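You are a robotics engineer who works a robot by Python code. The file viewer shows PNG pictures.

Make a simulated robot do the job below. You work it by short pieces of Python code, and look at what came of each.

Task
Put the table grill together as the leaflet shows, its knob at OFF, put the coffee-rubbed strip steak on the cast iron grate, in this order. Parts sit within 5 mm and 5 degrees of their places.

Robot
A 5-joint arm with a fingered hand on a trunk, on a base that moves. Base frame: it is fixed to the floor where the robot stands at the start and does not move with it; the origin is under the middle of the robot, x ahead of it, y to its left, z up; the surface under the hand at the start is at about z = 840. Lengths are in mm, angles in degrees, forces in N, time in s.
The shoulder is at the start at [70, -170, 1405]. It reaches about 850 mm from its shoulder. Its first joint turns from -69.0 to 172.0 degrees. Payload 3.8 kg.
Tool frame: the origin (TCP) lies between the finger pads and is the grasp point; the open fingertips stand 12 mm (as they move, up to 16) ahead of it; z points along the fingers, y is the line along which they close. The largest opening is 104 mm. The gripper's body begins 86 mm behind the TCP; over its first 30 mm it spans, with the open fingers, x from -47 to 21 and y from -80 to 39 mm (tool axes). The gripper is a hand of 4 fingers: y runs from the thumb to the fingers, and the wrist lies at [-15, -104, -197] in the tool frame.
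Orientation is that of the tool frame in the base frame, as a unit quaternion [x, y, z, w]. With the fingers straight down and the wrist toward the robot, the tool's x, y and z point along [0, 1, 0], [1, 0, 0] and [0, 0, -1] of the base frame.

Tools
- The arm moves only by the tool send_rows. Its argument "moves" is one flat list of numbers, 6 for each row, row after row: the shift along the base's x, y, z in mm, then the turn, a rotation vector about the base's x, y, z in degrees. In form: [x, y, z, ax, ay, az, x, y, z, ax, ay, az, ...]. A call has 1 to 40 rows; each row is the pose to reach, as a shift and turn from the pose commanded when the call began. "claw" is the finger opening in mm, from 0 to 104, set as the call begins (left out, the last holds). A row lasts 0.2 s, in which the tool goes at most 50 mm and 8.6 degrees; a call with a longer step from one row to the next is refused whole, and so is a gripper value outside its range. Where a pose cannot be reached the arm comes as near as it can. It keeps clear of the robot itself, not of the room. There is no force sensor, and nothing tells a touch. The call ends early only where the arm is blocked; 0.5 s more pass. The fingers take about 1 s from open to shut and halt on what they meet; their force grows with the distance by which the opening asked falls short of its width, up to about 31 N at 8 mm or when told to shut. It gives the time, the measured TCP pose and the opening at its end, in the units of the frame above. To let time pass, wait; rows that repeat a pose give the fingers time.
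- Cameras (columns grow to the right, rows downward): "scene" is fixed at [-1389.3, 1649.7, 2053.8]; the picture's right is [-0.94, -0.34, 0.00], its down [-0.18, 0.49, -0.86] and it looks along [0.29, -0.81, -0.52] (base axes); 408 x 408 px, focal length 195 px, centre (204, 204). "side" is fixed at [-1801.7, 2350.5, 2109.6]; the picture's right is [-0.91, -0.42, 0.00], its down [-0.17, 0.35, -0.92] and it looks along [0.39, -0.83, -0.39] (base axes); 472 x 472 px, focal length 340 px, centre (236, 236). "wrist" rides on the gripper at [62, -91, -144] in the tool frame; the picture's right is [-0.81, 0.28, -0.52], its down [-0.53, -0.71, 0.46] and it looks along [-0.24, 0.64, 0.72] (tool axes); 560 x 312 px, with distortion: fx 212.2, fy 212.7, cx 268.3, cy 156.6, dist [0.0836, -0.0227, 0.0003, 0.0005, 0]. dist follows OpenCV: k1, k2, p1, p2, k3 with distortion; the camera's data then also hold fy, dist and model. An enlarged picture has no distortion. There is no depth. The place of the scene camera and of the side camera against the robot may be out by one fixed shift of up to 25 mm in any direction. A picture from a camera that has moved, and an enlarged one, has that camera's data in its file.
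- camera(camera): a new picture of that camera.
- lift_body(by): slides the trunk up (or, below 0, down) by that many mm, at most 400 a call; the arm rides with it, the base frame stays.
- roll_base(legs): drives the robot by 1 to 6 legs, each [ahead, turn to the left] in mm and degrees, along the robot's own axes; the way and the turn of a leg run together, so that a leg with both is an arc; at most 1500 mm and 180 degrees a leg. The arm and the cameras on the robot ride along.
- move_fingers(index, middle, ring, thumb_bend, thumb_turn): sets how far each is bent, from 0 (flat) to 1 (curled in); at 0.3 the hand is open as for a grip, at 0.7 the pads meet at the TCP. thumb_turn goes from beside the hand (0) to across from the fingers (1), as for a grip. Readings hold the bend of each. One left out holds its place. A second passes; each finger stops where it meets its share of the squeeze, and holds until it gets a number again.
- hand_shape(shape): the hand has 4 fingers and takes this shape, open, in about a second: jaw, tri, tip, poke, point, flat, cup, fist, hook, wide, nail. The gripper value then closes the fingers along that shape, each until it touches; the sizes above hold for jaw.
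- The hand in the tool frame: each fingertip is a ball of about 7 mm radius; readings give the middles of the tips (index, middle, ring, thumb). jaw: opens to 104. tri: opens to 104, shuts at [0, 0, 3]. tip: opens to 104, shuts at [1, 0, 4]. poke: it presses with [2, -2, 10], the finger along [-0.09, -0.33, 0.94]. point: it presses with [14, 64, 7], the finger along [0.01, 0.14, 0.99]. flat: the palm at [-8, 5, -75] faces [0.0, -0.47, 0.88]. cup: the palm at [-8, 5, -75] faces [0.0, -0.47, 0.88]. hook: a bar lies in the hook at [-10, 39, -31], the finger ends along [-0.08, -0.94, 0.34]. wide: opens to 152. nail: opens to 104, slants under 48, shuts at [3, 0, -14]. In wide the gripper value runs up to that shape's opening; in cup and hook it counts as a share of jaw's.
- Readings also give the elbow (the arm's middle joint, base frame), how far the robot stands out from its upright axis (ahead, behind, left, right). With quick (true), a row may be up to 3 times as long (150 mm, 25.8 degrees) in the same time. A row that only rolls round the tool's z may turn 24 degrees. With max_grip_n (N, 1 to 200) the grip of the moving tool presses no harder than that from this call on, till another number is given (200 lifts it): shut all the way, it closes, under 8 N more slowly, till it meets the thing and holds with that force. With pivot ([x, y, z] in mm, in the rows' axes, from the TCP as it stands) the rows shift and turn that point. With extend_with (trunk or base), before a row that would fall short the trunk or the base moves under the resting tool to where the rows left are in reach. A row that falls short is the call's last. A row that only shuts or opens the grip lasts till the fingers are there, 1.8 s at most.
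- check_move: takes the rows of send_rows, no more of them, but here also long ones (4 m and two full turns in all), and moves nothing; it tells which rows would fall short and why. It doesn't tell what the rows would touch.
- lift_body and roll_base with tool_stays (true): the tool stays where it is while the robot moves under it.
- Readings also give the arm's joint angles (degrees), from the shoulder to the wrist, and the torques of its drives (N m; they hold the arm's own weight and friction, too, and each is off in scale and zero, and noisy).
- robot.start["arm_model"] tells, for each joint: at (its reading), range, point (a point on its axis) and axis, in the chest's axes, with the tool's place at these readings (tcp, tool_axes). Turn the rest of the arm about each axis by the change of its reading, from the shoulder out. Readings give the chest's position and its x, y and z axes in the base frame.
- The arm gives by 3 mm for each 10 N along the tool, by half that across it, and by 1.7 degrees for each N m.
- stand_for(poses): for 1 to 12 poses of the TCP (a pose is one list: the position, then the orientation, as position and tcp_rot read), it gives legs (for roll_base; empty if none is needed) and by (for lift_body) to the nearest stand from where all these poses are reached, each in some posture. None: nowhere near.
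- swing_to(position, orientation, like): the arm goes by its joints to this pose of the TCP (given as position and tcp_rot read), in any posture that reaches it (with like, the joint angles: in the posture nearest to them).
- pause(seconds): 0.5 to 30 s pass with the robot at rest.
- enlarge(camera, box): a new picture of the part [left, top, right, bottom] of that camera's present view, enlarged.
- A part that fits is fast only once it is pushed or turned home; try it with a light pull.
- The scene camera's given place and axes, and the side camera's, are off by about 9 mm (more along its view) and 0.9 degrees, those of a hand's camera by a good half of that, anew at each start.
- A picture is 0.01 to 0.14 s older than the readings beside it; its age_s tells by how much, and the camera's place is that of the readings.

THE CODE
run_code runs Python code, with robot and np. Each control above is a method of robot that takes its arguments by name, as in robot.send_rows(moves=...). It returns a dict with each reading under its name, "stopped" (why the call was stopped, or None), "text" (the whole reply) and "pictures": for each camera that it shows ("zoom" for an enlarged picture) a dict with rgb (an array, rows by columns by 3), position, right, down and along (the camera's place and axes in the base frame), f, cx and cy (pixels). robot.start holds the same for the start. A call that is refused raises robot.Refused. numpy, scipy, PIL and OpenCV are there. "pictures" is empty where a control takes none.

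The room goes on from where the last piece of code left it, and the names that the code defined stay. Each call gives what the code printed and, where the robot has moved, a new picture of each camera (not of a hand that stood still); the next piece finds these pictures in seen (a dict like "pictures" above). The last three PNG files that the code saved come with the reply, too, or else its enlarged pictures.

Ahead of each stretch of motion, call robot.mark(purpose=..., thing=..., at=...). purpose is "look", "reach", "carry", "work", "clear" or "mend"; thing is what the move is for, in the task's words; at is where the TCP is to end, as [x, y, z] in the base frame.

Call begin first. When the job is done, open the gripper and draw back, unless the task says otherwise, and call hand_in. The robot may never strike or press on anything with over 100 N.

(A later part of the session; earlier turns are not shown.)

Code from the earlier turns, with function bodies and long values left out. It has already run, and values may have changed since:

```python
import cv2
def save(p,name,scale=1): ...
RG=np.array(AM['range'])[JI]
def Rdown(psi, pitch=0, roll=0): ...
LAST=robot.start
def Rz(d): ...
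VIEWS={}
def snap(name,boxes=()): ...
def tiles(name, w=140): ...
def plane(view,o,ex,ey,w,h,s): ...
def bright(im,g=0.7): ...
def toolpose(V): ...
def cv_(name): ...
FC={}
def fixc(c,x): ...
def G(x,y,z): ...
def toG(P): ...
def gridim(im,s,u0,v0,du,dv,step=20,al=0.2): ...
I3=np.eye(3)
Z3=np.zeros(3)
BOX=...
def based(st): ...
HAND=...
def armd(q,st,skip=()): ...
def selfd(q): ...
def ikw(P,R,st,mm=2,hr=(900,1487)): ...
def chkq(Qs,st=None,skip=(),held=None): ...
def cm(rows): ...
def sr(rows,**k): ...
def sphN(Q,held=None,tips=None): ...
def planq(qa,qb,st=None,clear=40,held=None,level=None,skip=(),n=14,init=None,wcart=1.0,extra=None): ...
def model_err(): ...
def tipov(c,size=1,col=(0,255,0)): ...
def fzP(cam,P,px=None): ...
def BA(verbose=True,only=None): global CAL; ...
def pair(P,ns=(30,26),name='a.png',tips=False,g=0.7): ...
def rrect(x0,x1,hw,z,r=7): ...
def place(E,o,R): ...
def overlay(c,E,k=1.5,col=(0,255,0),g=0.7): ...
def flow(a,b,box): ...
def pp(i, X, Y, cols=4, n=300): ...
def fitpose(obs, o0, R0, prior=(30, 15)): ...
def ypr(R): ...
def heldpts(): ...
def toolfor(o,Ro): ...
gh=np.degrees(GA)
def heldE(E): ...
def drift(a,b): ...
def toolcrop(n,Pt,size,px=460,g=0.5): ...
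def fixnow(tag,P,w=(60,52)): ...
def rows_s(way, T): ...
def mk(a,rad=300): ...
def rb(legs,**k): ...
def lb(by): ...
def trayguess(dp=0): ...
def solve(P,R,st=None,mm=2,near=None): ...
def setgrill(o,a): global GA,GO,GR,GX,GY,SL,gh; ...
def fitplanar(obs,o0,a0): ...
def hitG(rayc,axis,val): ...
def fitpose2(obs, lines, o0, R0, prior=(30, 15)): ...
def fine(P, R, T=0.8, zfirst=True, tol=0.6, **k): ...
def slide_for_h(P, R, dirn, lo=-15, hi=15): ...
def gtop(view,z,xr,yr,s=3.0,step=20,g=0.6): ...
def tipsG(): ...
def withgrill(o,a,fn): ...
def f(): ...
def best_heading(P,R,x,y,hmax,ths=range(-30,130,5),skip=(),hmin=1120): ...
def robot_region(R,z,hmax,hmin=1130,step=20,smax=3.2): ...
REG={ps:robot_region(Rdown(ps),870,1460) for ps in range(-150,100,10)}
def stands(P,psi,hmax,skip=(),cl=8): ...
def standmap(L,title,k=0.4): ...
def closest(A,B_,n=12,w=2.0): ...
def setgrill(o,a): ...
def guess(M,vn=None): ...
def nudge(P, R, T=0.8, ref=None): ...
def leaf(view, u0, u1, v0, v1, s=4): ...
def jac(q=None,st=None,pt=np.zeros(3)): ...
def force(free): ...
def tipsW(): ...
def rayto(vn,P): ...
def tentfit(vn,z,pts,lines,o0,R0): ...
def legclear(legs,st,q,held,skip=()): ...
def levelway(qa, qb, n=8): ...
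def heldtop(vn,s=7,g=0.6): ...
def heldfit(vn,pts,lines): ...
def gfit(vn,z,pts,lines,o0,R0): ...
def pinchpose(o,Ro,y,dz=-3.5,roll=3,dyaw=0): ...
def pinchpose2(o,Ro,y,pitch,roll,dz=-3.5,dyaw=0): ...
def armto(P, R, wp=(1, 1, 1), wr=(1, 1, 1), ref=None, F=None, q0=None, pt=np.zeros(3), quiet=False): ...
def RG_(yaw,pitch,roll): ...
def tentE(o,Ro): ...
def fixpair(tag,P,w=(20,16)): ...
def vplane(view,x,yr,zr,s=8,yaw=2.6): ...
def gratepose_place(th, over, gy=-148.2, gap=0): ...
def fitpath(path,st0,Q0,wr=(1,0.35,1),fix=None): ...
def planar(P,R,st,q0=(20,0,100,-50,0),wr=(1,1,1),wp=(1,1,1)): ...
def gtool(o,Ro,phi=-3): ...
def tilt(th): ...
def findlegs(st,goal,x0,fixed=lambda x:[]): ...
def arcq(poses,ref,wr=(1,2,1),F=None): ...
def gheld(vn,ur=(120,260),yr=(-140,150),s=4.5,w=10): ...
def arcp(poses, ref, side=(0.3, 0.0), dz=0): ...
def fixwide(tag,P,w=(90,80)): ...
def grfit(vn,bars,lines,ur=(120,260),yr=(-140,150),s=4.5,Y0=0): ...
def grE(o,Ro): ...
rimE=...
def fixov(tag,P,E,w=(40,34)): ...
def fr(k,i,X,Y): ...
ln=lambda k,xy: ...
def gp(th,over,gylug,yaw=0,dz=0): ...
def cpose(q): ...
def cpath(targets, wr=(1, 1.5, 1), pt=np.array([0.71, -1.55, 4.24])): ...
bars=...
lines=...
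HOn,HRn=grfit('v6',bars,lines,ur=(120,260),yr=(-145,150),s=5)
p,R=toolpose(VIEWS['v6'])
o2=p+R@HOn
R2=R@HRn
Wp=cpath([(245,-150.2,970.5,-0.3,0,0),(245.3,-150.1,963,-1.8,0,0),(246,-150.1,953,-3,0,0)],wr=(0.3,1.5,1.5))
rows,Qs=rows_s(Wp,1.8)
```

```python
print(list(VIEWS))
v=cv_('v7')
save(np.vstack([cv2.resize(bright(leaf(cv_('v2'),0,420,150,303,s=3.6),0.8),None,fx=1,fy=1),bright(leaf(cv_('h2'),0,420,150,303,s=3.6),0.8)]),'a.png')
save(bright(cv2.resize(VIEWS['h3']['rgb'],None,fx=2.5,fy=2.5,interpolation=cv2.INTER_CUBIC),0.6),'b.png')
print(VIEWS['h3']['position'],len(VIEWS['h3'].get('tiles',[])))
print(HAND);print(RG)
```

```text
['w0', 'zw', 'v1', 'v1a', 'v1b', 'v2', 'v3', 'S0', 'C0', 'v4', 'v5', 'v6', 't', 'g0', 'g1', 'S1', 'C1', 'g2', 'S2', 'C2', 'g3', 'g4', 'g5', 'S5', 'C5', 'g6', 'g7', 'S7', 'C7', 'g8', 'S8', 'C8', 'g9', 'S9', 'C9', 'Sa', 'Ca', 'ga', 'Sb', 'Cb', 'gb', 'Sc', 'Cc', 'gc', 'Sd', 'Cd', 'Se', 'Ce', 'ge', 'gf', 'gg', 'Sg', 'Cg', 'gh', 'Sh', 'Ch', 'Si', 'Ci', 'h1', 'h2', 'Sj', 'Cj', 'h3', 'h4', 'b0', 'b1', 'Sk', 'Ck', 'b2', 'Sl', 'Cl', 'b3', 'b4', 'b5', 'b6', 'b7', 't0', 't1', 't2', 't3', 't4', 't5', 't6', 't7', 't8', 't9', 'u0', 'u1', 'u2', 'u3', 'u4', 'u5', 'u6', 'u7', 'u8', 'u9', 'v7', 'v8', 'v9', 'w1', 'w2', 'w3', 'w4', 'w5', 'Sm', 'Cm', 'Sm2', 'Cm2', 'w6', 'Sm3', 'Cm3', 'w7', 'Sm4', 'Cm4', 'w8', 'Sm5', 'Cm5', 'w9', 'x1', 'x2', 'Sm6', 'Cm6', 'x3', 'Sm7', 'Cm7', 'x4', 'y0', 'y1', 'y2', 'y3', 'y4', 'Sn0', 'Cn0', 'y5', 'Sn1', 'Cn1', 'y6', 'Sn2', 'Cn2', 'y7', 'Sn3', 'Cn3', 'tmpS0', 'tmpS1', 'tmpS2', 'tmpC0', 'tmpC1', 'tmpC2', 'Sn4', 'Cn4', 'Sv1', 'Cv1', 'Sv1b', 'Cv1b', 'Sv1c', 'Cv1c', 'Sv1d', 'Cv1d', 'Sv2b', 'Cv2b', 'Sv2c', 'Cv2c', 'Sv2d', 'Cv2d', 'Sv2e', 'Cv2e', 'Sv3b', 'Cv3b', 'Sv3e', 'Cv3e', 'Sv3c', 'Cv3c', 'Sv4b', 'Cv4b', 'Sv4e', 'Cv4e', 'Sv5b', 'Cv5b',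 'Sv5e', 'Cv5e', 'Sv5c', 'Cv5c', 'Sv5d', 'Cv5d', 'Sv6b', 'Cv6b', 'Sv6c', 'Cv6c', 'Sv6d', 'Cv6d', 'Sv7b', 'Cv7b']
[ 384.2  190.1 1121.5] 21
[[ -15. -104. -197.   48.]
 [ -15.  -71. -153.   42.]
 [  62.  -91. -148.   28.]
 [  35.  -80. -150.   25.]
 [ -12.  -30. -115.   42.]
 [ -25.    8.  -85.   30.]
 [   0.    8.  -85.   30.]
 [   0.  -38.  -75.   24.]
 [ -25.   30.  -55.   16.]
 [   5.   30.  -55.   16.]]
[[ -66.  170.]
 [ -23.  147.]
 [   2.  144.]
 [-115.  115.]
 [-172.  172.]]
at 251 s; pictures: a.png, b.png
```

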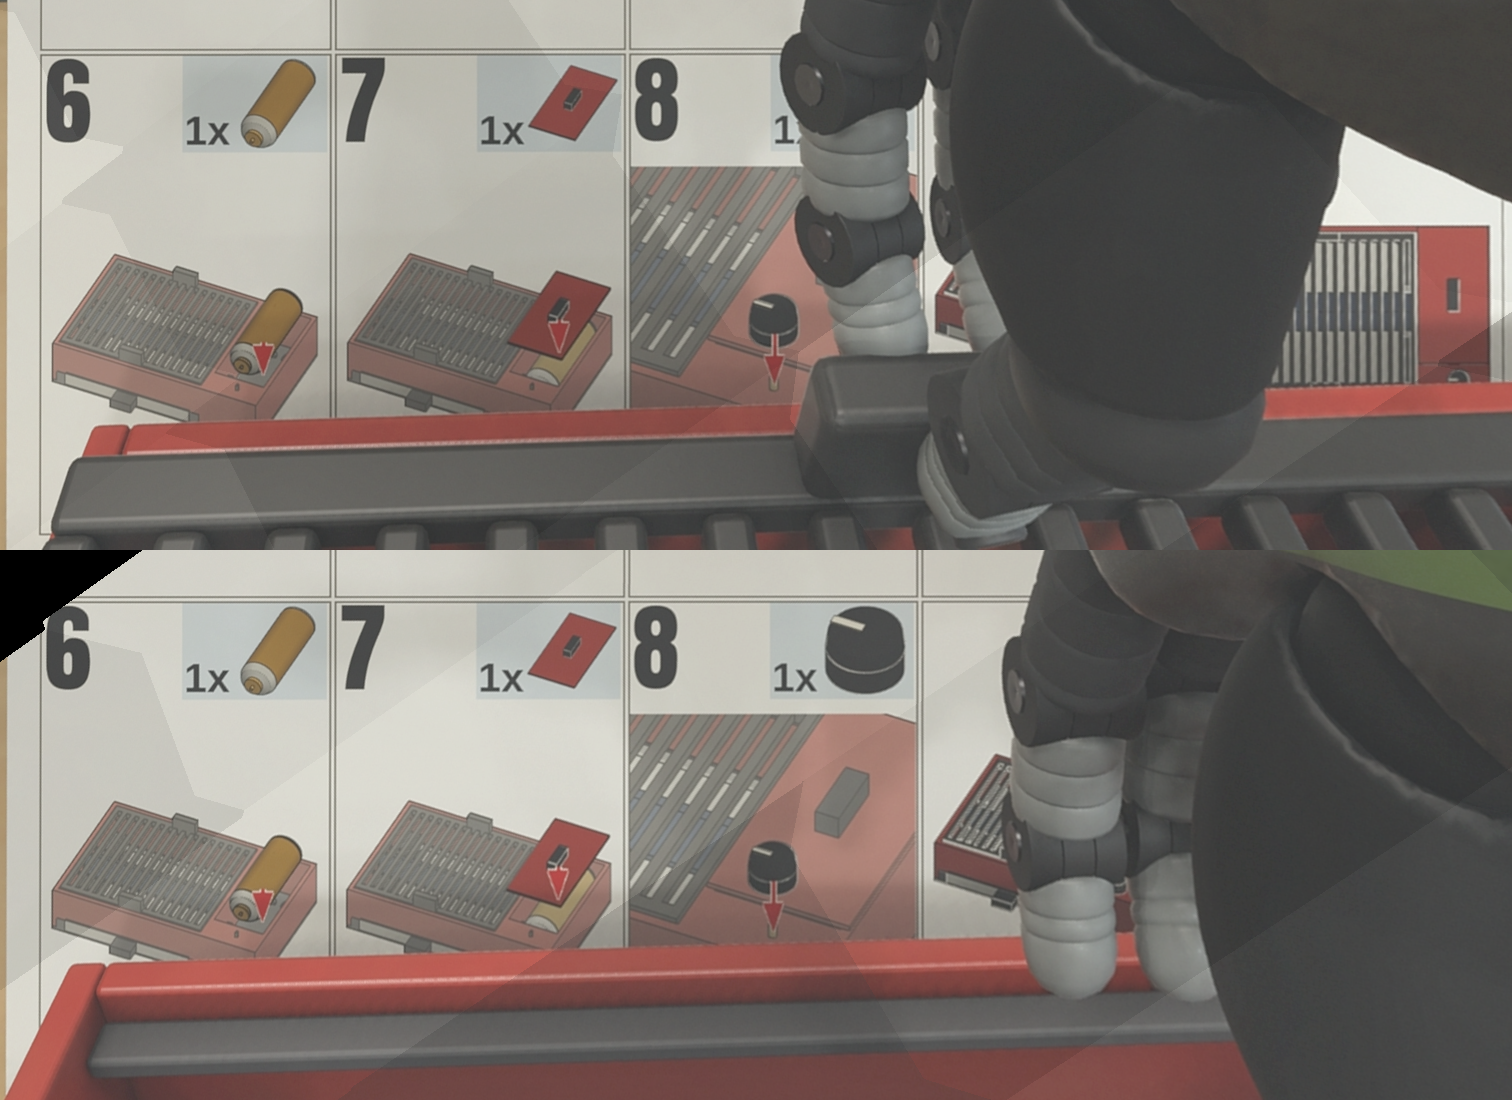

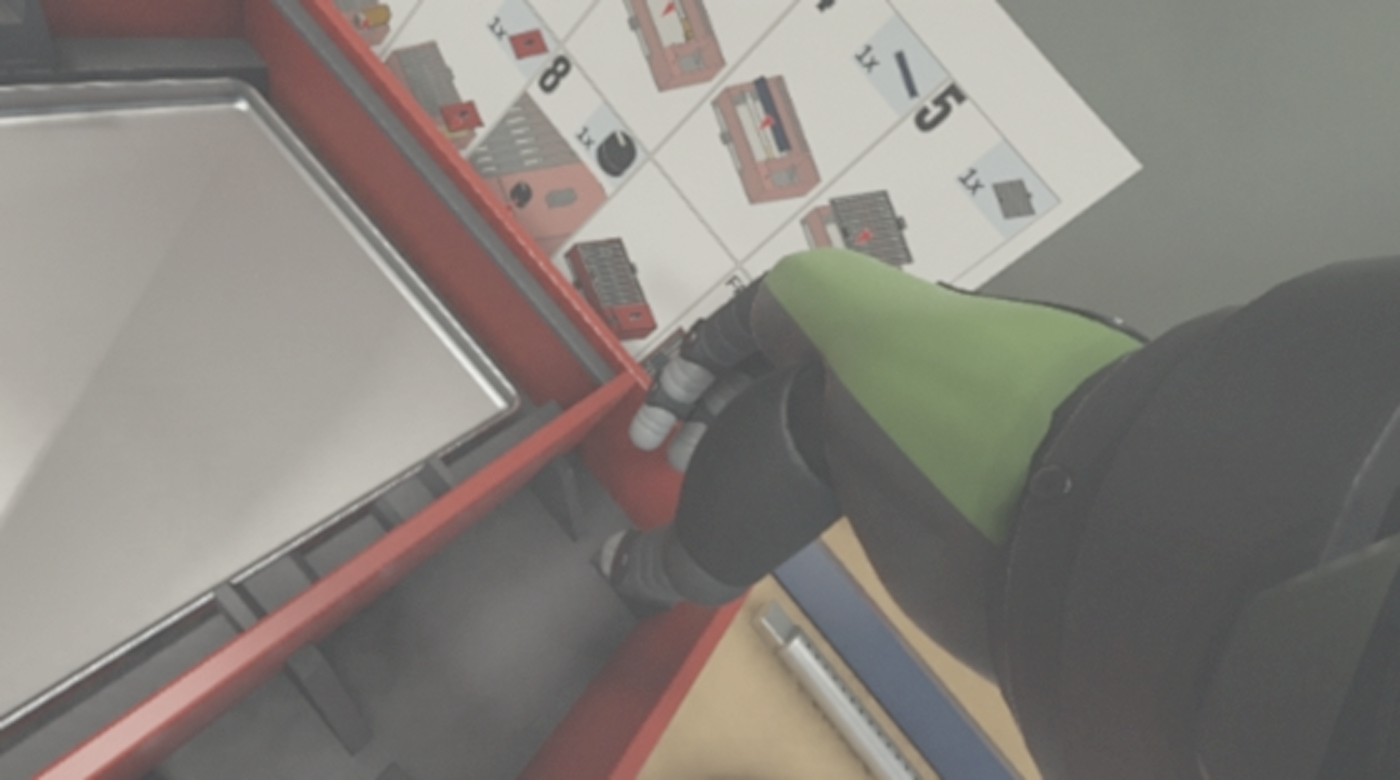

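```python
v=cv_('v2')
save(np.hstack([bright(leaf(v,50,95,160,270,s=9),0.8),bright(leaf(v,130,175,160,270,s=9),0.8),bright(leaf(cv_('h2'),170,260,160,270,s=9),0.8)]),'a.png')
v=cv_('h3')
def gside(view,gx,yr,zr,s=5,step=10,g=0.5):
    return gridim(bright(plane(view,G(gx,yr[1],zr[1]),-GY,[0,0,-1],yr[1]-yr[0],zr[1]-zr[0],s),g),s,yr[1],zr[1],-1,-1,step)
save(np.hstack([gtop(v,856,(40,280),(-420,-270),s=4,step=10,g=0.5),gtop(v,940,(40,280),(-420,-270),s=4,step=10,g=0.5)]),'b.png')
print(toG(v['position']))
```

```text
[  79.6  -315.68 1132.19]
at 251 s; pictures: a.png, b.png
```

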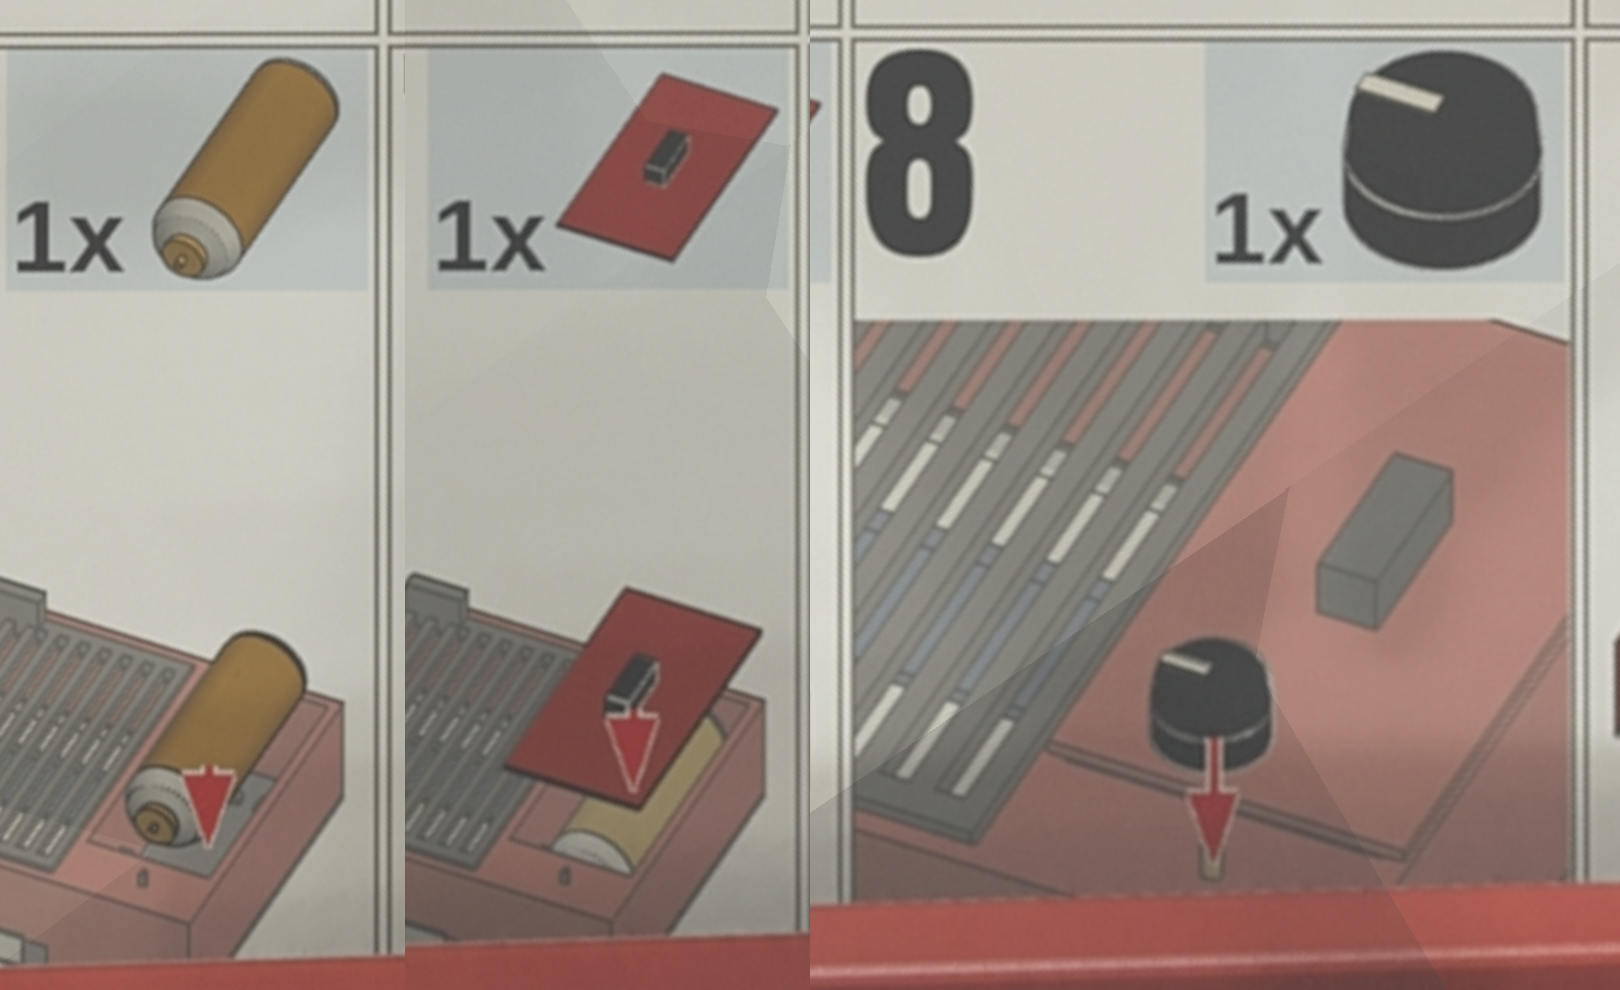

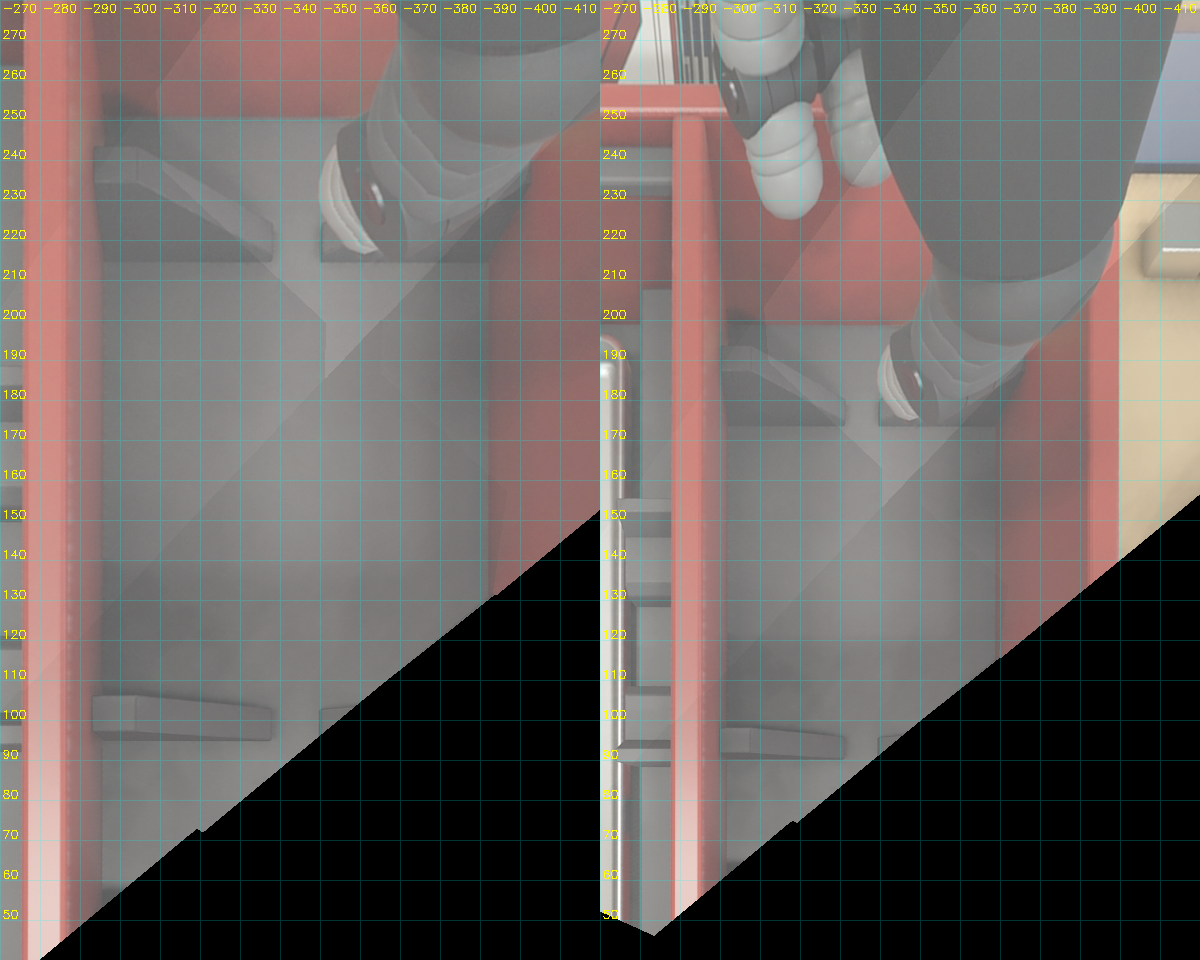

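```python
fixnow('k0',[G(30,-343,945),[806,-218,940],[781,-10,850]],(16,14))
S=[fixc(t,FC['side']) for t in VIEWS['Sk0']['tiles']];C=[fixc(t,FC['scene']) for t in VIEWS['Ck0']['tiles']]
save(np.vstack([np.hstack([cv2.resize(bright(t['rgb'],0.6),(520,520),interpolation=cv2.INTER_CUBIC) for t in L]) for L in (S,C)]),'a.png')
save(np.hstack([gtop(S[0],940,(-20,120),(-420,-270),s=4,step=10,g=0.6)]),'b.png')
print({k:len(v) for k,v in REG.items()})
for k,b in BOX.items(): print(k,np.round(b[0]),np.round(b[2]),np.round(b[3]))
import time;t=time.time();print(ikw(G(165,-344,935),RG_(90,0,0),(-50,-400,100,1300)),time.time()-t)
```

```text
{-150: 28, -140: 36, -130: 55, -120: 80, -110: 102, -100: 136, -90: 170, -80: 188, -70: 196, -60: 206, -50: 215, -40: 238, -30: 278, -20: 344, -10: 474, 0: 519, 10: 547, 20: 395, 30: 289, 40: 204, 50: 154, 60: 111, 70: 86, 80: 60, 90: 44}
table [230. 880.   0.] [    0 -3500   735] [620.   0. 842.]
wall [230. 880.   0.] [  647 -4000     0] [ 900 3000 3000]
leaflet [580. 143. 842.] [ 0  0 -3] [303 424   3]
can [0. 0. 0.] [ 773 -251  840] [ 839 -185 1035]
plate [0. 0. 0.] [ 283 -205  840] [550  62 862]
island [0. 0. 0.] [-2100  -900     0] [-990  470 1100]
steak [0. 0. 0.] [ 372 -160  840] [460  28 885]
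gfront [292. 498.   0.] [   0 -400  840] [  8   0 940]
grear [292. 498.   0.] [ 251 -400  840] [259   0 940]
gleft [292. 498.   0.] [  0.  -8. 840.] [259   0 940]
gright [292. 498.   0.] [   0 -399  840] [ 259 -391  940]
gdiv [292. 498.   0.] [   0 -296  840] [ 259. -288.  940.]
gdeck [292. 498.   0.] [   0 -399  840] [  50 -287  953]
gfloor [292. 498.   0.] [   0 -399  840] [259   0 858]
[(array([-54.85, 108.76,  69.55,  15.52, 115.05]), np.float64(1278.8470568753537))] 0.002222776412963867
at 251 s; pictures: a.png, b.png
```

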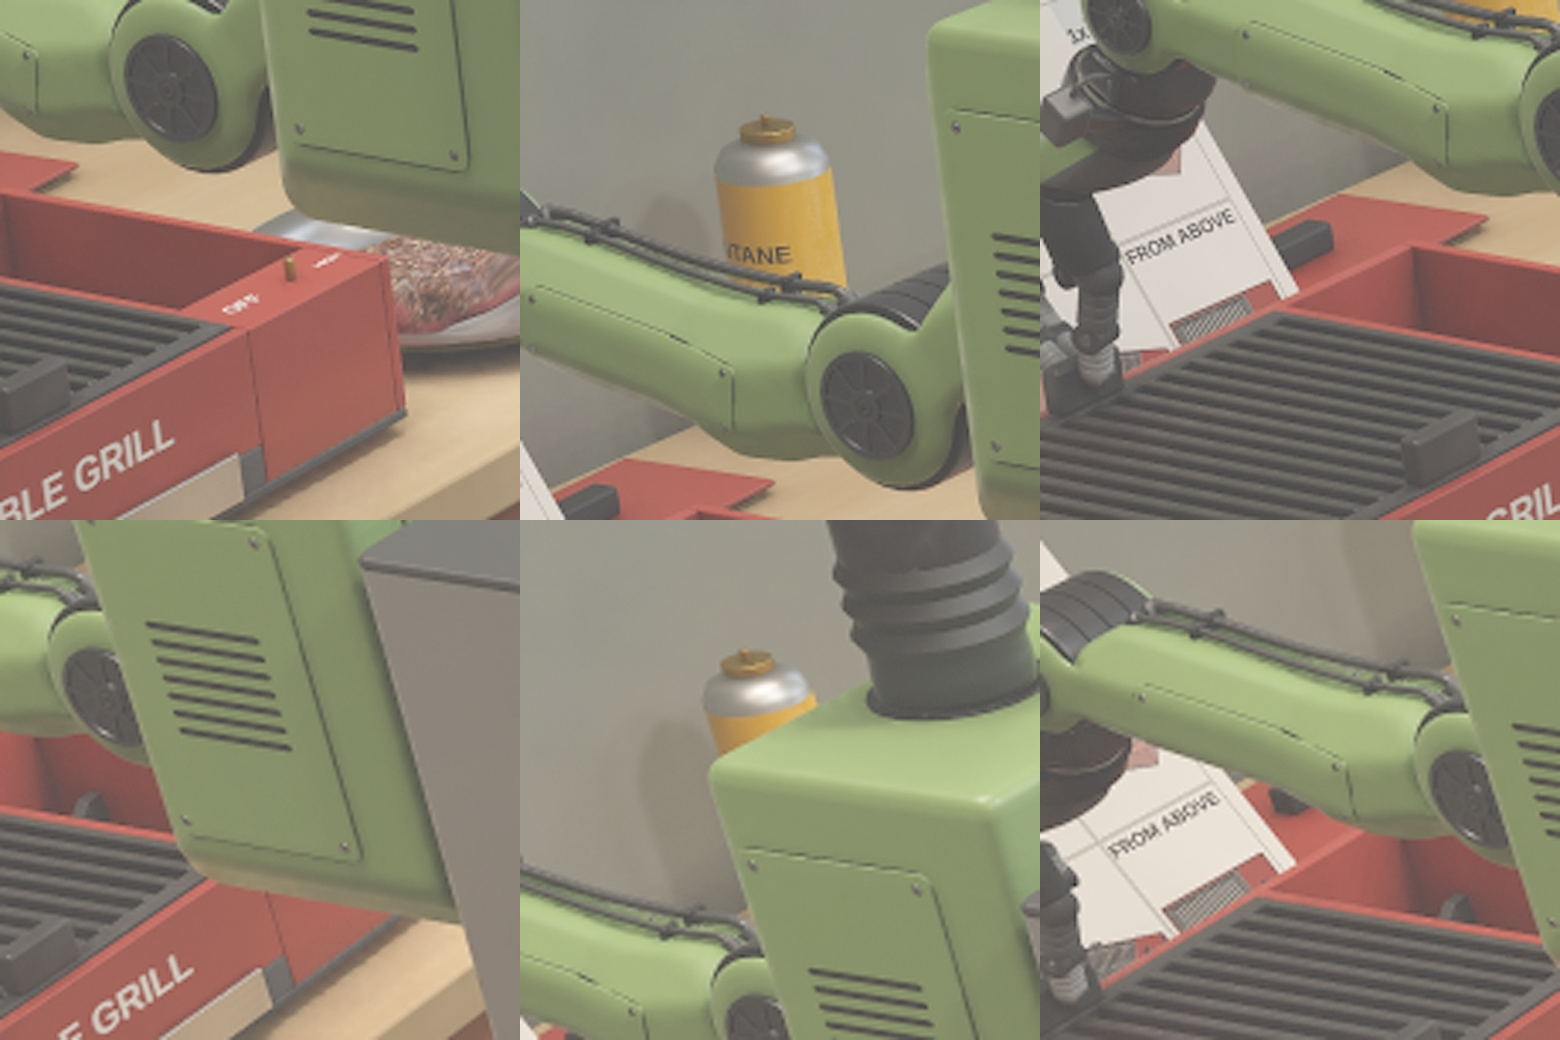

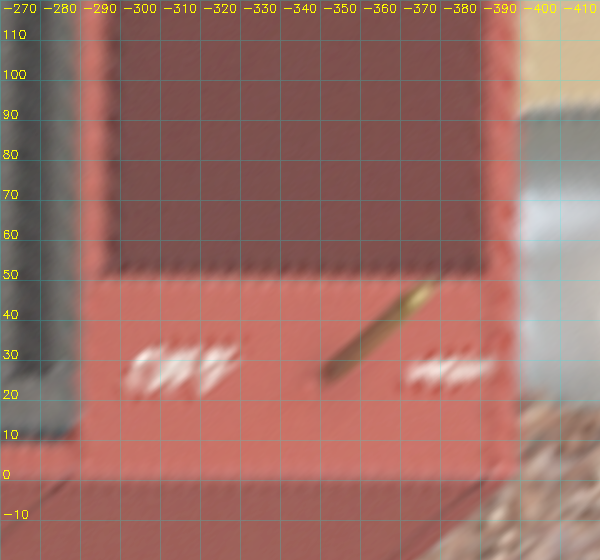

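```python
BOX['grate']=(BOX['gfront'][0],BOX['gfront'][1],np.array([8,-288,840.]),np.array([251,-8,941.]))
BOX['lug1']=(BOX['gfront'][0],BOX['gfront'][1],np.array([9,-171,840.]),np.array([20,-126,966.]))
BOX['lug2']=(BOX['gfront'][0],BOX['gfront'][1],np.array([239,-171,840.]),np.array([250,-126,966.]))
BOX['knob']=(Z3,I3,np.array([655,-237,840.]),np.array([690,-202,863.]))
BOX['cover']=(Z3,I3,np.array([718,-115,840.]),np.array([845,95,853.]))
BOX['chandle']=(Z3,I3,np.array([771,-36,840.]),np.array([791,16,870.]))
def Rside(phi):
    z=np.array([np.cos(np.radians(phi)),np.sin(np.radians(phi)),0]);x=np.array([0,0,1.]);return np.stack([x,np.cross(z,x),z],1)
CAN=np.array([806,-218,927.])
res=[]
t=time.time()
for th in range(50,131,10):
  for x in (-30,-70,-130):
    for y in range(-600,201,50):
        st=(x,y,th,1300)
        if based(st)<20: continue
        s=ikw(G(165,-344,945),RG_(90,0,0),st,6)
        if not s: continue
        qp,hp=s[0];dp=armd(qp,(x,y,th,hp),('gfloor',))[0]
        pk=[]
        for phi in range(-60,91,15):
            Rr=Rside(phi)
            for q,h in ikw(CAN-Rr[:,2]*16,Rr,st,6):
                d=armd(q,(x,y,th,h),('can',))[0]
                if d>5 and selfd(q)>0: pk.append((phi,round(h),round(d)))
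        res.append((x,y,th,qp.round(0),round(hp),dp,pk))
        if pk: print(x,y,th,qp.round(0),round(hp),dp,pk)
print(time.time()-t,len(res))
```

```text
0, 1158, 22), (-15, 1216, 13), (0, 1232, 12)]
-30 -100 80 [-54.  88. 101.  -3.  78.] 1403 46.8 [(-30, 1198, 22), (-15, 1239, 13), (0, 1242, 12)]
-30 -50 80 [-55.  79.  98.  -0.  69.] 1438 46.8 [(-45, 1125, 11), (-30, 1221, 22), (-15, 1254, 13), (0, 1244, 12)]
-30 0 80 [-56.  70.  93.   4.  60.] 1469 46.8 [(-45, 1140, 11), (-30, 1233, 22), (-15, 1259, 13)]
-70 -350 80 [-46. 135.  76.  25. 125.] 1144 46.8 [(15, 1123, 7)]
-70 -300 80 [-48. 126.  85.  14. 117.] 1218 46.8 [(0, 1109, 12), (15, 1162, 7)]
-70 -250 80 [-50. 117.  90.   8. 107.] 1274 46.8 [(-15, 1076, 13), (0, 1159, 12), (15, 1187, 7)]
-70 -200 80 [-51. 108.  93.   5.  98.] 1320 46.8 [(-15, 1140, 13), (0, 1190, 12)]
-70 -150 80 [-53.  98.  94.   3.  89.] 1361 46.8 [(-30, 1085, 22), (-15, 1180, 13), (0, 1211, 12)]
-70 -100 80 [-54.  89.  93.   4.  79.] 1398 46.8 [(-30, 1134, 22), (-15, 1205, 13), (0, 1221, 12)]
-70 -50 80 [-55.  81.  90.   7.  71.] 1432 46.8 [(-30, 1160, 22), (-15, 1219, 13), (0, 1223, 12)]
-70 0 80 [-56.  74.  86.  11.  64.] 1461 46.8 [(-30, 1169, 22), (-15, 1223, 13), (0, 1217, 12)]
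-70 50 80 [-57.  67.  81.  17.  57.] 1485 46.8 [(-30, 1158, 22), (-15, 1217, 13)]
-130 -350 80 [-46. 135.  56.  45. 126.] 1064 46.8 [(15, 1063, 7), (30, 1121, 13)]
-130 -300 80 [-48. 125.  70.  29. 116.] 1180 46.8 [(15, 1114, 7)]
-130 -250 80 [-50. 117.  77.  21. 107.] 1247 46.8 [(0, 1093, 12), (15, 1144, 7)]
-130 -200 80 [-51. 108.  80.  17.  98.] 1298 46.8 [(0, 1134, 12), (15, 1160, 7)]
-130 -150 80 [-52. 100.  81.  16.  90.] 1342 46.8 [(-15, 1088, 13), (0, 1158, 12)]
-130 -100 80 [-53.  92.  81.  16.  82.] 1379 46.8 [(-15, 1119, 13), (0, 1170, 12)]
-130 -50 80 [-54.  85.  79.  19.  75.] 1411 46.8 [(-15, 1132, 13), (0, 1171, 12)]
-130 0 80 [-55.  78.  75.  22.  68.] 1438 46.8 [(-15, 1127, 13), (0, 1161, 12)]
-130 50 80 [-56.  72.  71.  27.  62.] 1459 46.8 [(0, 1138, 12)]
-130 100 80 [-57.  67.  65.  33.  57.] 1474 46.8 [(0, 1090, 9)]
-30 -450 90 [-52. 134.  64.  28. 133.] 1143 46.8 [(0, 1044, 12), (15, 1140, 7), (30, 1177, 13)]
-30 -400 90 [-52. 126.  76.  15. 125.] 1218 46.8 [(0, 1133, 12), (15, 1183, 7)]
-30 -350 90 [-52. 118.  84.   7. 116.] 1272 46.8 [(0, 1186, 12), (15, 1211, 7)]
-30 -300 90 [-53. 109.  90.   2. 107.] 1316 46.8 [(-15, 1179, 13), (0, 1222, 12), (15, 1229, 7)]
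-30 -250 90 [-53. 100.  93.  -1.  98.] 1357 46.8 [(-30, 1145, 22), (-15, 1222, 13), (0, 1247, 12)]
-30 -200 90 [-53.  90.  94.  -2.  88.] 1395 46.8 [(-30, 1193, 22), (-15, 1251, 13), (0, 1262, 12)]
-30 -150 90 [-53.  80.  93.  -1.  78.] 1432 46.8 [(-45, 1098, 11), (-30, 1222, 22), (-15, 1270, 13), (0, 1269, 12)]
-30 -100 90 [-53.  71.  90.   2.  69.] 1467 46.8 [(-45, 1118, 11), (-30, 1236, 22), (-15, 1281, 13), (0, 1269, 12)]
-70 -450 90 [-52. 134.  51.  41. 132.] 1092 46.9 [(15, 1114, 7), (30, 1157, 13)]
-70 -400 90 [-52. 125.  67.  24. 123.] 1195 46.8 [(0, 1095, 12), (15, 1162, 7)]
-70 -350 90 [-52. 117.  76.  16. 115.] 1258 46.8 [(0, 1157, 12), (15, 1193, 7)]
-70 -300 90 [-53. 108.  81.  10. 106.] 1307 46.8 [(-15, 1130, 13), (0, 1196, 12), (15, 1212, 7)]
-70 -250 90 [-53.  99.  85.   7.  97.] 1350 46.8 [(-15, 1179, 13), (0, 1223, 12), (15, 1222, 7)]
-70 -200 90 [-53.  90.  86.   6.  88.] 1389 46.8 [(-30, 1116, 22), (-15, 1211, 13), (0, 1239, 12)]
-70 -150 90 [-53.  81.  85.   7.  80.] 1426 46.8 [(-30, 1149, 22), (-15, 1230, 13), (0, 1247, 12)]
-70 -100 90 [-53.  73.  82.   9.  71.] 1459 46.8 [(-30, 1161, 22), (-15, 1239, 13), (0, 1247, 12)]
-130 -400 90 [-52. 125.  48.  44. 124.] 1118 46.9 [(15, 1106, 7), (30, 1138, 13)]
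-130 -350 90 [-52. 116.  61.  30. 115.] 1215 46.9 [(0, 1075, 11), (15, 1145, 7)]
-130 -300 90 [-53. 108.  68.  24. 106.] 1276 46.9 [(0, 1129, 12), (15, 1169, 7)]
-130 -250 90 [-53. 100.  72.  20.  98.] 1325 46.9 [(-15, 1062, 13), (0, 1162, 12), (15, 1181, 7)]
-130 -200 90 [-53.  92.  73.  18.  90.] 1367 46.8 [(-15, 1106, 13), (0, 1180, 12), (15, 1183, 7)]
-130 -150 90 [-53.  84.  73.  19.  82.] 1403 46.8 [(-15, 1125, 13), (0, 1188, 12)]
-130 -100 90 [-53.  77.  70.  21.  75.] 1435 46.8 [(0, 1185, 12)]
-130 -50 90 [-53.  70.  67.  25.  69.] 1461 46.8 [(0, 1171, 12)]
-30 -500 100 [-57. 125.  52.  33. 132.] 1166 46.9 [(0, 1102, 12), (15, 1176, 7), (30, 1198, 13)]
-30 -450 100 [-56. 117.  65.  19. 124.] 1243 46.9 [(0, 1172, 12), (15, 1213, 7), (30, 1215, 13)]
-30 -400 100 [-55. 109.  74.  11. 116.] 1297 46.9 [(-15, 1148, 13), (0, 1219, 12), (15, 1238, 7)]
-30 -350 100 [-54. 101.  79.   6. 107.] 1342 46.8 [(-30, 1077, 22), (-15, 1204, 13), (0, 1251, 12), (15, 1253, 7)]
-30 -300 100 [-53.  91.  83.   3.  98.] 1382 46.8 [(-30, 1146, 22), (-15, 1241, 13), (0, 1273, 12), (15, 1259, 7)]
-30 -250 100 [-53.  82.  84.   2.  88.] 1421 46.8 [(-30, 1183, 22), (-15, 1266, 13), (0, 1287, 12)]
-30 -200 100 [-52.  72.  82.   3.  79.] 1459 46.8 [(-15, 1280, 13), (0, 1293, 12)]
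-70 -500 100 [-57. 127.  31.  53. 133.] 1074 46.9 [(15, 1146, 7), (30, 1176, 13)]
-70 -450 100 [-56. 117.  55.  29. 123.] 1213 46.9 [(0, 1129, 12), (15, 1188, 7), (30, 1196, 13)]
-70 -400 100 [-55. 108.  65.  20. 115.] 1278 46.9 [(-15, 1071, 13), (0, 1182, 12), (15, 1216, 7)]
-70 -350 100 [-54. 100.  71.  14. 106.] 1329 46.9 [(-15, 1142, 13), (0, 1218, 12), (15, 1233, 7)]
-70 -300 100 [-53.  91.  74.  11.  98.] 1372 46.8 [(-15, 1185, 13), (0, 1242, 12), (15, 1241, 7)]
-70 -250 100 [-53.  83.  76.  10.  89.] 1412 46.8 [(-15, 1210, 13), (0, 1257, 12), (15, 1241, 7)]
-70 -200 100 [-52.  74.  75.  11.  80.] 1449 46.8 [(-15, 1221, 13), (0, 1263, 12)]
-70 -150 100 [-51.  66.  72.  13.  72.] 1484 46.8 [(0, 1262, 12)]
-130 -400 100 [-55. 109.  48.  37. 115.] 1222 46.9 [(0, 1079, 9), (15, 1157, 7)]
-130 -350 100 [-54. 101.  57.  29. 107.] 1289 46.9 [(0, 1129, 11), (15, 1179, 7)]
-130 -300 100 [-53.  93.  61.  24.  99.] 1340 46.9 [(0, 1157, 12), (15, 1191, 7)]
-130 -250 100 [-53.  85.  63.  23.  91.] 1383 46.9 [(0, 1172, 12), (15, 1193, 7)]
-130 -200 100 [-52.  77.  62.  23.  83.] 1421 46.9 [(15, 1185, 7)]
-130 -100 100 [-51.  64.  56.  29.  70.] 1481 46.8 [(0, 1149, 11)]
-30 -500 110 [-58. 110.  51.  28. 124.] 1243 46.9 [(0, 1181, 12), (15, 1231, 7), (30, 1230, 13)]
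-30 -450 110 [-57. 102.  61.  18. 116.] 1307 46.9 [(-15, 1130, 13), (0, 1227, 12), (15, 1256, 7)]
-30 -400 110 [-55.  93.  67.  12. 108.] 1356 46.9 [(-15, 1183, 13), (0, 1259, 12), (15, 1272, 7)]
-30 -350 110 [-53.  84.  71.   9.  98.] 1400 46.8 [(0, 1281, 12), (15, 1279, 7)]
-30 -300 110 [-51.  75.  72.   7.  89.] 1442 46.8 [(0, 1295, 12), (15, 1278, 7)]
-30 -250 110 [-50.  66.  70.   8.  80.] 1483 46.8 [(0, 1301, 12)]
-70 -500 110 [-58. 110.  38.  41. 125.] 1192 46.9 [(0, 1114, 11), (15, 1195, 7), (30, 1204, 13)]
-70 -450 110 [-56. 101.  51.  28. 116.] 1278 46.9 [(0, 1170, 12), (15, 1224, 7)]
-70 -400 110 [-55.  93.  58.  21. 107.] 1336 46.9 [(0, 1206, 12), (15, 1243, 7)]
-70 -350 110 [-53.  85.  62.  17.  99.] 1384 46.9 [(0, 1229, 12), (15, 1252, 7)]
-70 -300 110 [-52.  76.  63.  16.  90.] 1427 46.9 [(15, 1254, 7)]
-70 -250 110 [-50.  68.  62.  16.  82.] 1467 46.8 [(15, 1246, 7)]
-130 -450 110 [-57. 104.  28.  51. 118.] 1178 46.9 [(15, 1125, 7), (30, 1153, 13)]
-130 -250 110 [-51.  71.  49.  30.  85.] 1428 46.9 [(0, 1113, 8)]
-130 -200 110 [-49.  64.  47.  31.  78.] 1462 46.9 [(15, 1157, 7)]
-30 -500 120 [-58.  95.  45.  29. 118.] 1292 46.9 [(15, 1251, 7), (30, 1245, 13)]
-30 -450 120 [-55.  87.  53.  21. 109.] 1354 46.9 [(15, 1272, 7)]
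-30 -400 120 [-53.  78.  57.  17. 100.] 1406 46.9 [(15, 1285, 7)]
-30 -350 120 [-50.  69.  57.  15.  91.] 1452 46.9 [(0, 1261, 12), (15, 1289, 7)]
-70 -500 120 [-58.  96.  31.  42. 119.] 1238 46.9 [(30, 1211, 13)]
-70 -300 120 [-48.  63.  47.  25.  85.] 1472 46.9 [(0, 1183, 10), (15, 1242, 7)]
-30 -500 130 [-56.  82.  33.  35. 113.] 1321 46.9 [(15, 1221, 7), (30, 1245, 13)]
-30 -450 130 [-53.  74.  39.  28. 104.] 1388 46.9 [(15, 1243, 7)]
-30 -400 130 [-49.  65.  40.  26.  95.] 1443 46.9 [(15, 1257, 7)]
-70 -450 130 [-53.  76.  27.  40. 106.] 1340 46.9 [(30, 1197, 13)]
-130 -350 130 [-49.  66.  12.  54.  95.] 1356 46.9 [(30, 1022, 10)]
5.549305438995361 188
at 251 s; pictures: none, as the robot has not moved
```

```python
def feas(P,R,st,skip,mm=6,cl=5):
    out=[]
    for q,h in ikw(P,R,st,mm,(900,1480)):
        d=armd(q,(st[0],st[1],st[2],h),skip)[0]
        if d>cl and selfd(q)>0: out.append((q,h,d))
    return out[0] if out else None
t=time.time();RES={}
for th in range(40,121,10):
  for x in (-30,-70):
    for y in range(-500,101,50):
        st=(x,y,th,1300)
        if based(st)<20: continue
        can=feas(G(165,-344,945),RG_(90,0,0),st,('gfloor',)) is not None and any(feas(CAN-Rside(ph)[:,2]*16,Rside(ph),st,('can',)) for ph in (-30,-15,0,15))
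        cov=[]
        for pi,ro in [(0,0),(12,0),(-12,0),(0,12),(0,-12),(22,0),(12,12),(12,-12),(22,15),(22,-15)]:
            for off in (90,0,180):
                if feas(G(151,-344,958),Rdown(gh+off,pi,ro),st,('can',)):
                    for o2_ in (5,185):
                        if feas([781,-10,866],Rdown(o2_+off-90,pi,ro),st,('can','cover','chandle')): cov.append((off,o2_,pi,ro))
        kn=[]
        for pi,ro in [(0,0),(12,0),(0,12),(0,-12)]:
            for ps in range(-20,150,15):
                if feas(G(27,-351,955),Rdown(ps,pi,ro),st,('can',)) and feas([672,-219,856],Rdown(ps+44,pi,ro),st,('can','knob','cover','chandle')): kn.append((ps,pi,ro))
        sk=[]
        for pi,ro in [(0,0),(12,0),(22,0)]:
            if feas([415,-68,868],Rdown(0,pi,ro),st,('steak','plate')) and any(feas(G(130,-148,965),Rdown(ps,pi,ro),st,()) for ps in range(-20,130,15)): sk.append(pi)
        RES[(x,y,th)]=(can,cov,kn,sk)
        if can+bool(cov)+bool(kn)+bool(sk)>=2: print((x,y,th),can,cov[:4],kn[:3],sk)
print(time.time()-t)
```

```text
50, 60) True [(0, 5, 0, 12), (90, 5, 12, 12), (90, 5, 12, -12), (90, 5, 22, 15)] [] []
(-30, 100, 60) True [(0, 5, 0, 0), (90, 5, 12, 0), (90, 5, 12, 12), (90, 5, 22, 15)] [] []
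(-70, -150, 60) True [(90, 5, 12, 0), (90, 5, 0, -12), (90, 5, 22, 0), (90, 5, 12, -12)] [(70, 0, -12)] []
(-70, -100, 60) True [(90, 5, -12, 0), (90, 5, 0, -12), (90, 5, 22, 0), (90, 5, 12, -12)] [(25, 0, 12)] []
(-70, -50, 60) True [(90, 5, -12, 0), (90, 5, 22, 0), (90, 5, 12, 12), (90, 5, 12, -12)] [(40, 0, 0)] []
(-70, 0, 60) True [(90, 5, 22, 0), (90, 5, 12, 12), (90, 5, 12, -12), (90, 5, 22, 15)] [] []
(-70, 50, 60) True [(90, 5, 22, 0), (90, 5, 12, 12), (90, 5, 22, 15), (90, 5, 22, -15)] [] []
(-70, 100, 60) True [(0, 5, 0, 12), (90, 5, 22, 0), (90, 5, 12, 12), (90, 5, 22, 15)] [] []
(-30, -250, 70) True [(90, 5, 12, 0), (90, 5, 22, 0), (90, 5, 12, -12)] [(40, 0, 12)] []
(-30, -200, 70) True [(90, 5, 12, 0), (90, 5, 0, -12), (90, 5, 22, 0), (90, 5, 12, -12)] [(55, 0, 0), (40, 0, 12)] []
(-30, -150, 70) True [(90, 5, 12, 0), (180, 5, 0, -12), (90, 5, 22, 0), (90, 5, 12, -12)] [(55, 0, 0), (40, 0, 12), (70, 0, -12)] [0]
(-30, -100, 70) True [(180, 5, 0, -12), (90, 5, 22, 0), (90, 5, 12, 12), (90, 5, 12, -12)] [(70, 0, -12)] []
(-30, -50, 70) True [(0, 5, 0, 12), (90, 5, 12, 12), (90, 5, 12, -12), (90, 5, 22, -15)] [(70, 0, -12)] []
(-30, 0, 70) True [(0, 5, 0, 0), (0, 5, 0, 12), (90, 5, 12, 12), (90, 5, 12, -12)] [] []
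(-30, 50, 70) True [(90, 5, 12, 0), (90, 5, 12, 12)] [] []
(-30, 100, 70) True [(90, 5, 12, 12)] [] []
(-70, -250, 70) True [(90, 5, 0, 0), (90, 5, 12, 0), (90, 5, 22, 0)] [(55, 0, 0), (55, 12, 0), (70, 0, -12)] []
(-70, -200, 70) True [(90, 5, 0, -12), (90, 5, 22, 0), (90, 5, 12, -12), (90, 5, 22, 15)] [(70, 0, -12)] []
(-70, -150, 70) True [(90, 5, -12, 0), (90, 5, 22, 0), (90, 5, 12, -12), (90, 5, 22, 15)] [(40, 0, 0), (25, 0, 12), (55, 0, -12)] []
(-70, -100, 70) True [(90, 5, 22, 0), (90, 5, 12, -12), (90, 5, 22, 15), (90, 5, 22, -15)] [(40, 0, 0), (55, 0, -12)] [0]
(-70, -50, 70) True [(90, 5, 22, 0), (90, 5, 12, 12), (90, 5, 22, 15), (90, 5, 22, -15)] [] []
(-70, 0, 70) True [(0, 5, 0, 12), (90, 5, 12, 12), (90, 5, 22, 15)] [] []
(-70, 50, 70) True [(90, 5, 12, 12), (90, 5, 22, 15)] [] []
(-70, 100, 70) True [(90, 5, 12, 12), (90, 5, 22, 15)] [] []
(-30, -350, 80) True [(90, 5, 12, 0), (90, 5, 22, 0)] [(55, 0, 0), (40, 0, 12)] []
(-30, -300, 80) True [(90, 5, 12, 0), (90, 5, -12, 0), (90, 5, 0, -12), (90, 5, 22, 0)] [(55, 0, 0), (40, 0, 12), (70, 0, -12)] [0]
(-30, -250, 80) True [(90, 5, 12, 0), (180, 5, 0, -12), (90, 5, 22, 0), (90, 5, 12, -12)] [(55, 0, 0), (55, 12, 0), (70, 12, 0)] [0]
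(-30, -200, 80) True [(180, 5, 0, -12), (90, 5, 22, 0), (90, 5, 12, -12), (180, 5, 12, -12)] [(40, 0, 0), (55, 0, 0), (25, 0, 12)] []
(-30, -150, 80) True [(0, 5, 0, 12), (90, 5, 22, 0), (90, 5, 12, 12), (90, 5, 12, -12)] [(40, 0, 0), (55, 0, 0), (40, 0, 12)] []
(-30, -100, 80) True [(90, 5, 12, 12), (90, 5, 12, -12), (180, 5, 22, -15)] [(70, 0, -12)] []
(-30, -50, 80) True [(90, 5, 12, 12)] [] []
(-30, 0, 80) True [(90, 5, 0, 12), (90, 5, 12, 12)] [] []
(-70, -350, 80) True [(90, 5, 12, 0), (90, 5, 22, 0)] [(55, 0, 0), (55, 12, 0), (40, 0, 12)] []
(-70, -300, 80) True [(90, 5, 0, 0), (90, 5, 22, 0), (90, 5, 12, -12)] [(40, 0, 0), (55, 12, 0), (25, 0, 12)] [0]
(-70, -250, 80) True [(90, 5, 0, -12), (90, 5, 22, 0), (90, 5, 12, -12), (90, 5, 22, 15)] [(40, 0, 0), (25, 0, 12), (55, 0, -12)] [12]
(-70, -200, 80) True [(90, 5, 22, 0), (90, 5, 12, -12), (90, 5, 22, 15), (90, 5, 22, -15)] [(40, 0, 0), (25, 0, 12), (55, 0, -12)] [0, 12]
(-70, -150, 80) True [(90, 5, 22, 0), (90, 5, 22, -15)] [(25, 0, 0), (40, 0, 0), (10, 0, 12)] [0]
(-70, -100, 80) True [(90, 5, 22, 0), (90, 5, 12, 12)] [] []
(-70, -50, 80) True [(90, 5, 12, 12)] [] []
(-70, 0, 80) True [(0, 5, 0, 12), (90, 5, 12, 12)] [] []
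(-70, 50, 80) False [(90, 5, 12, 12)] [(-20, 0, 0)] []
(-30, -450, 90) True [(90, 5, 12, 0), (90, 5, 22, 0)] [(55, 0, 0), (40, 0, 12), (70, 0, -12)] []
(-30, -400, 90) True [(90, 5, 0, 0), (90, 5, 12, 0), (90, 5, 22, 0), (90, 5, 22, 15)] [(55, 0, 0), (55, 12, 0), (40, 0, 12)] []
(-30, -350, 90) True [(90, 5, 0, -12), (90, 5, 22, 0), (90, 5, 12, -12), (90, 5, 22, 15)] [(40, 0, 0), (55, 12, 0), (70, 12, 0)] [0]
(-30, -300, 90) True [(90, 5, 22, 0), (90, 5, 12, -12), (90, 5, 22, 15), (90, 5, 22, -15)] [(40, 0, 0), (55, 12, 0), (25, 0, 12)] []
(-30, -250, 90) True [(90, 5, 22, 0), (90, 5, 12, -12)] [(40, 0, 0), (25, 0, 12), (55, 0, -12)] [0, 12]
(-30, -200, 90) True [(0, 5, 0, 12), (90, 5, 22, 0), (90, 5, 12, 12), (180, 5, 22, -15)] [(25, 0, 0), (40, 0, 0), (55, 0, 0)] [0]
(-30, -150, 90) True [(90, 5, 12, 12)] [(25, 0, 12)] []
(-70, -450, 90) True [] [(55, 12, 0), (70, 0, -12)] []
(-70, -400, 90) True [(90, 5, 12, 0), (90, 5, 22, 0)] [(40, 0, 0), (55, 12, 0), (25, 0, 12)] []
(-70, -350, 90) True [(90, 5, 0, 12), (90, 5, 22, 0), (90, 5, 12, -12), (90, 5, 22, -15)] [(40, 0, 0), (40, 12, 0), (25, 0, 12)] [0, 12]
(-70, -300, 90) True [(90, 5, 0, 0), (90, 5, 0, -12), (90, 5, 22, 0), (90, 5, 12, -12)] [(25, 0, 0), (40, 0, 0), (55, 12, 0)] [0, 12]
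(-70, -250, 90) True [(90, 5, 0, -12), (90, 5, 22, 0)] [(25, 0, 0), (40, 0, 0), (10, 0, 12)] [0, 12]
(-70, -200, 90) True [(90, 5, 22, 0)] [(10, 0, 0), (25, 0, 0), (25, 0, 12)] [0]
(-70, -150, 90) True [(90, 5, 12, 12)] [(10, 0, 12), (55, 0, -12)] []
(-70, -100, 90) True [(90, 5, 12, 12)] [(10, 0, 0), (-5, 0, 12), (25, 0, -12)] []
(-30, -500, 100) True [(90, 5, 22, 0), (90, 5, 12, 12), (90, 5, 22, 15)] [(40, 0, 0), (55, 12, 0), (25, 0, 12)] []
(-30, -450, 100) True [(90, 5, 0, 12), (90, 5, 22, 0), (90, 5, 22, 15)] [(40, 0, 0), (55, 12, 0), (25, 0, 12)] []
(-30, -400, 100) True [(90, 5, 0, 0), (90, 5, 22, 0), (90, 5, 12, -12), (90, 5, 22, 15)] [(25, 0, 0), (40, 0, 0), (10, 0, 12)] [0, 12]
(-30, -350, 100) True [(90, 5, 0, -12), (90, 5, 22, 0), (90, 5, 22, 15)] [(25, 0, 0), (40, 0, 0), (10, 0, 12)] [0, 12]
(-30, -300, 100) True [(90, 5, 22, 0)] [(10, 0, 0), (25, 0, 0), (40, 0, 0)] [0, 12]
(-30, -250, 100) True [] [(40, 12, 0), (25, 0, 12)] [0]
(-30, -200, 100) True [] [(10, 0, 0), (25, 0, 0), (40, 0, 0)] []
(-70, -500, 100) True [] [(40, 0, 0), (25, 0, 12), (55, 0, -12)] []
(-70, -450, 100) True [(90, 5, 22, 0), (90, 5, 12, 12)] [(25, 0, 0), (40, 0, 0), (55, 12, 0)] []
(-70, -400, 100) True [(90, 5, 12, 0), (90, 5, 22, -15)] [(10, 0, 0), (25, 0, 0), (10, 0, 12)] [12]
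(-70, -350, 100) True [(90, 5, 0, 12), (90, 5, 22, -15)] [(10, 0, 0), (25, 0, 0), (40, 12, 0)] [12, 22]
(-70, -300, 100) True [(90, 5, 0, 0), (90, 5, 0, 12), (90, 5, 22, 15)] [(-5, 0, 0), (10, 0, 0), (25, 12, 0)] [12, 22]
(-70, -250, 100) True [(90, 5, 0, 0), (90, 5, 0, -12)] [(25, 12, 0), (-5, 0, 12), (10, 0, 12)] [0]
(-70, -200, 100) True [(90, 5, 12, 12)] [(-20, 0, 12), (-5, 0, 12), (10, 0, -12)] []
(-30, -500, 110) True [(90, 5, 12, 12)] [(25, 0, 0), (55, 12, 0), (10, 0, 12)] []
(-30, -450, 110) True [(90, 5, 22, -15)] [(10, 0, 0), (25, 0, 0), (25, 12, 0)] [12]
(-30, -400, 110) True [(90, 5, 0, 0), (90, 5, 0, 12)] [(-20, 0, 0), (-5, 0, 0), (10, 0, 0)] [12]
(-30, -350, 110) True [(90, 5, 0, 0), (90, 5, 0, -12)] [(25, 12, 0), (40, 12, 0), (-20, 0, 12)] [12, 22]
(-30, -300, 110) True [] [] [12]
(-70, -500, 110) True [(90, 5, 22, 15)] [(10, 0, 0), (25, 0, 0), (40, 12, 0)] []
(-70, -450, 110) True [] [(-5, 0, 0), (10, 0, 0), (25, 12, 0)] [22]
(-70, -400, 110) True [(90, 5, 12, 0)] [(10, 12, 0), (25, 12, 0), (-20, 0, 12)] [12, 22]
(-70, -350, 110) True [] [(10, 12, 0), (25, 12, 0)] [12, 22]
(-70, -300, 110) True [(90, 5, 0, 12)] [(10, 12, 0)] [12]
(-70, -250, 110) True [(90, 5, 0, 12)] [(-5, 12, 0)] [0]
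(-30, -500, 120) True [(90, 5, 22, 0)] [(-5, 0, 0), (25, 12, 0), (40, 12, 0)] [22]
(-30, -450, 120) True [(90, 5, 12, 0)] [(25, 12, 0)] [12, 22]
(-30, -400, 120) True [] [(10, 12, 0)] [12, 22]
(-30, -350, 120) True [(90, 5, 0, 0), (90, 5, 0, 12)] [] [12, 22]
(-70, -450, 120) False [] [(10, 12, 0)] [22]
(-70, -350, 120) False [(90, 5, 12, 12), (90, 5, 22, 15)] [] [12, 22]
33.542094707489014
at 251 s; pictures: none, as the robot has not moved
```

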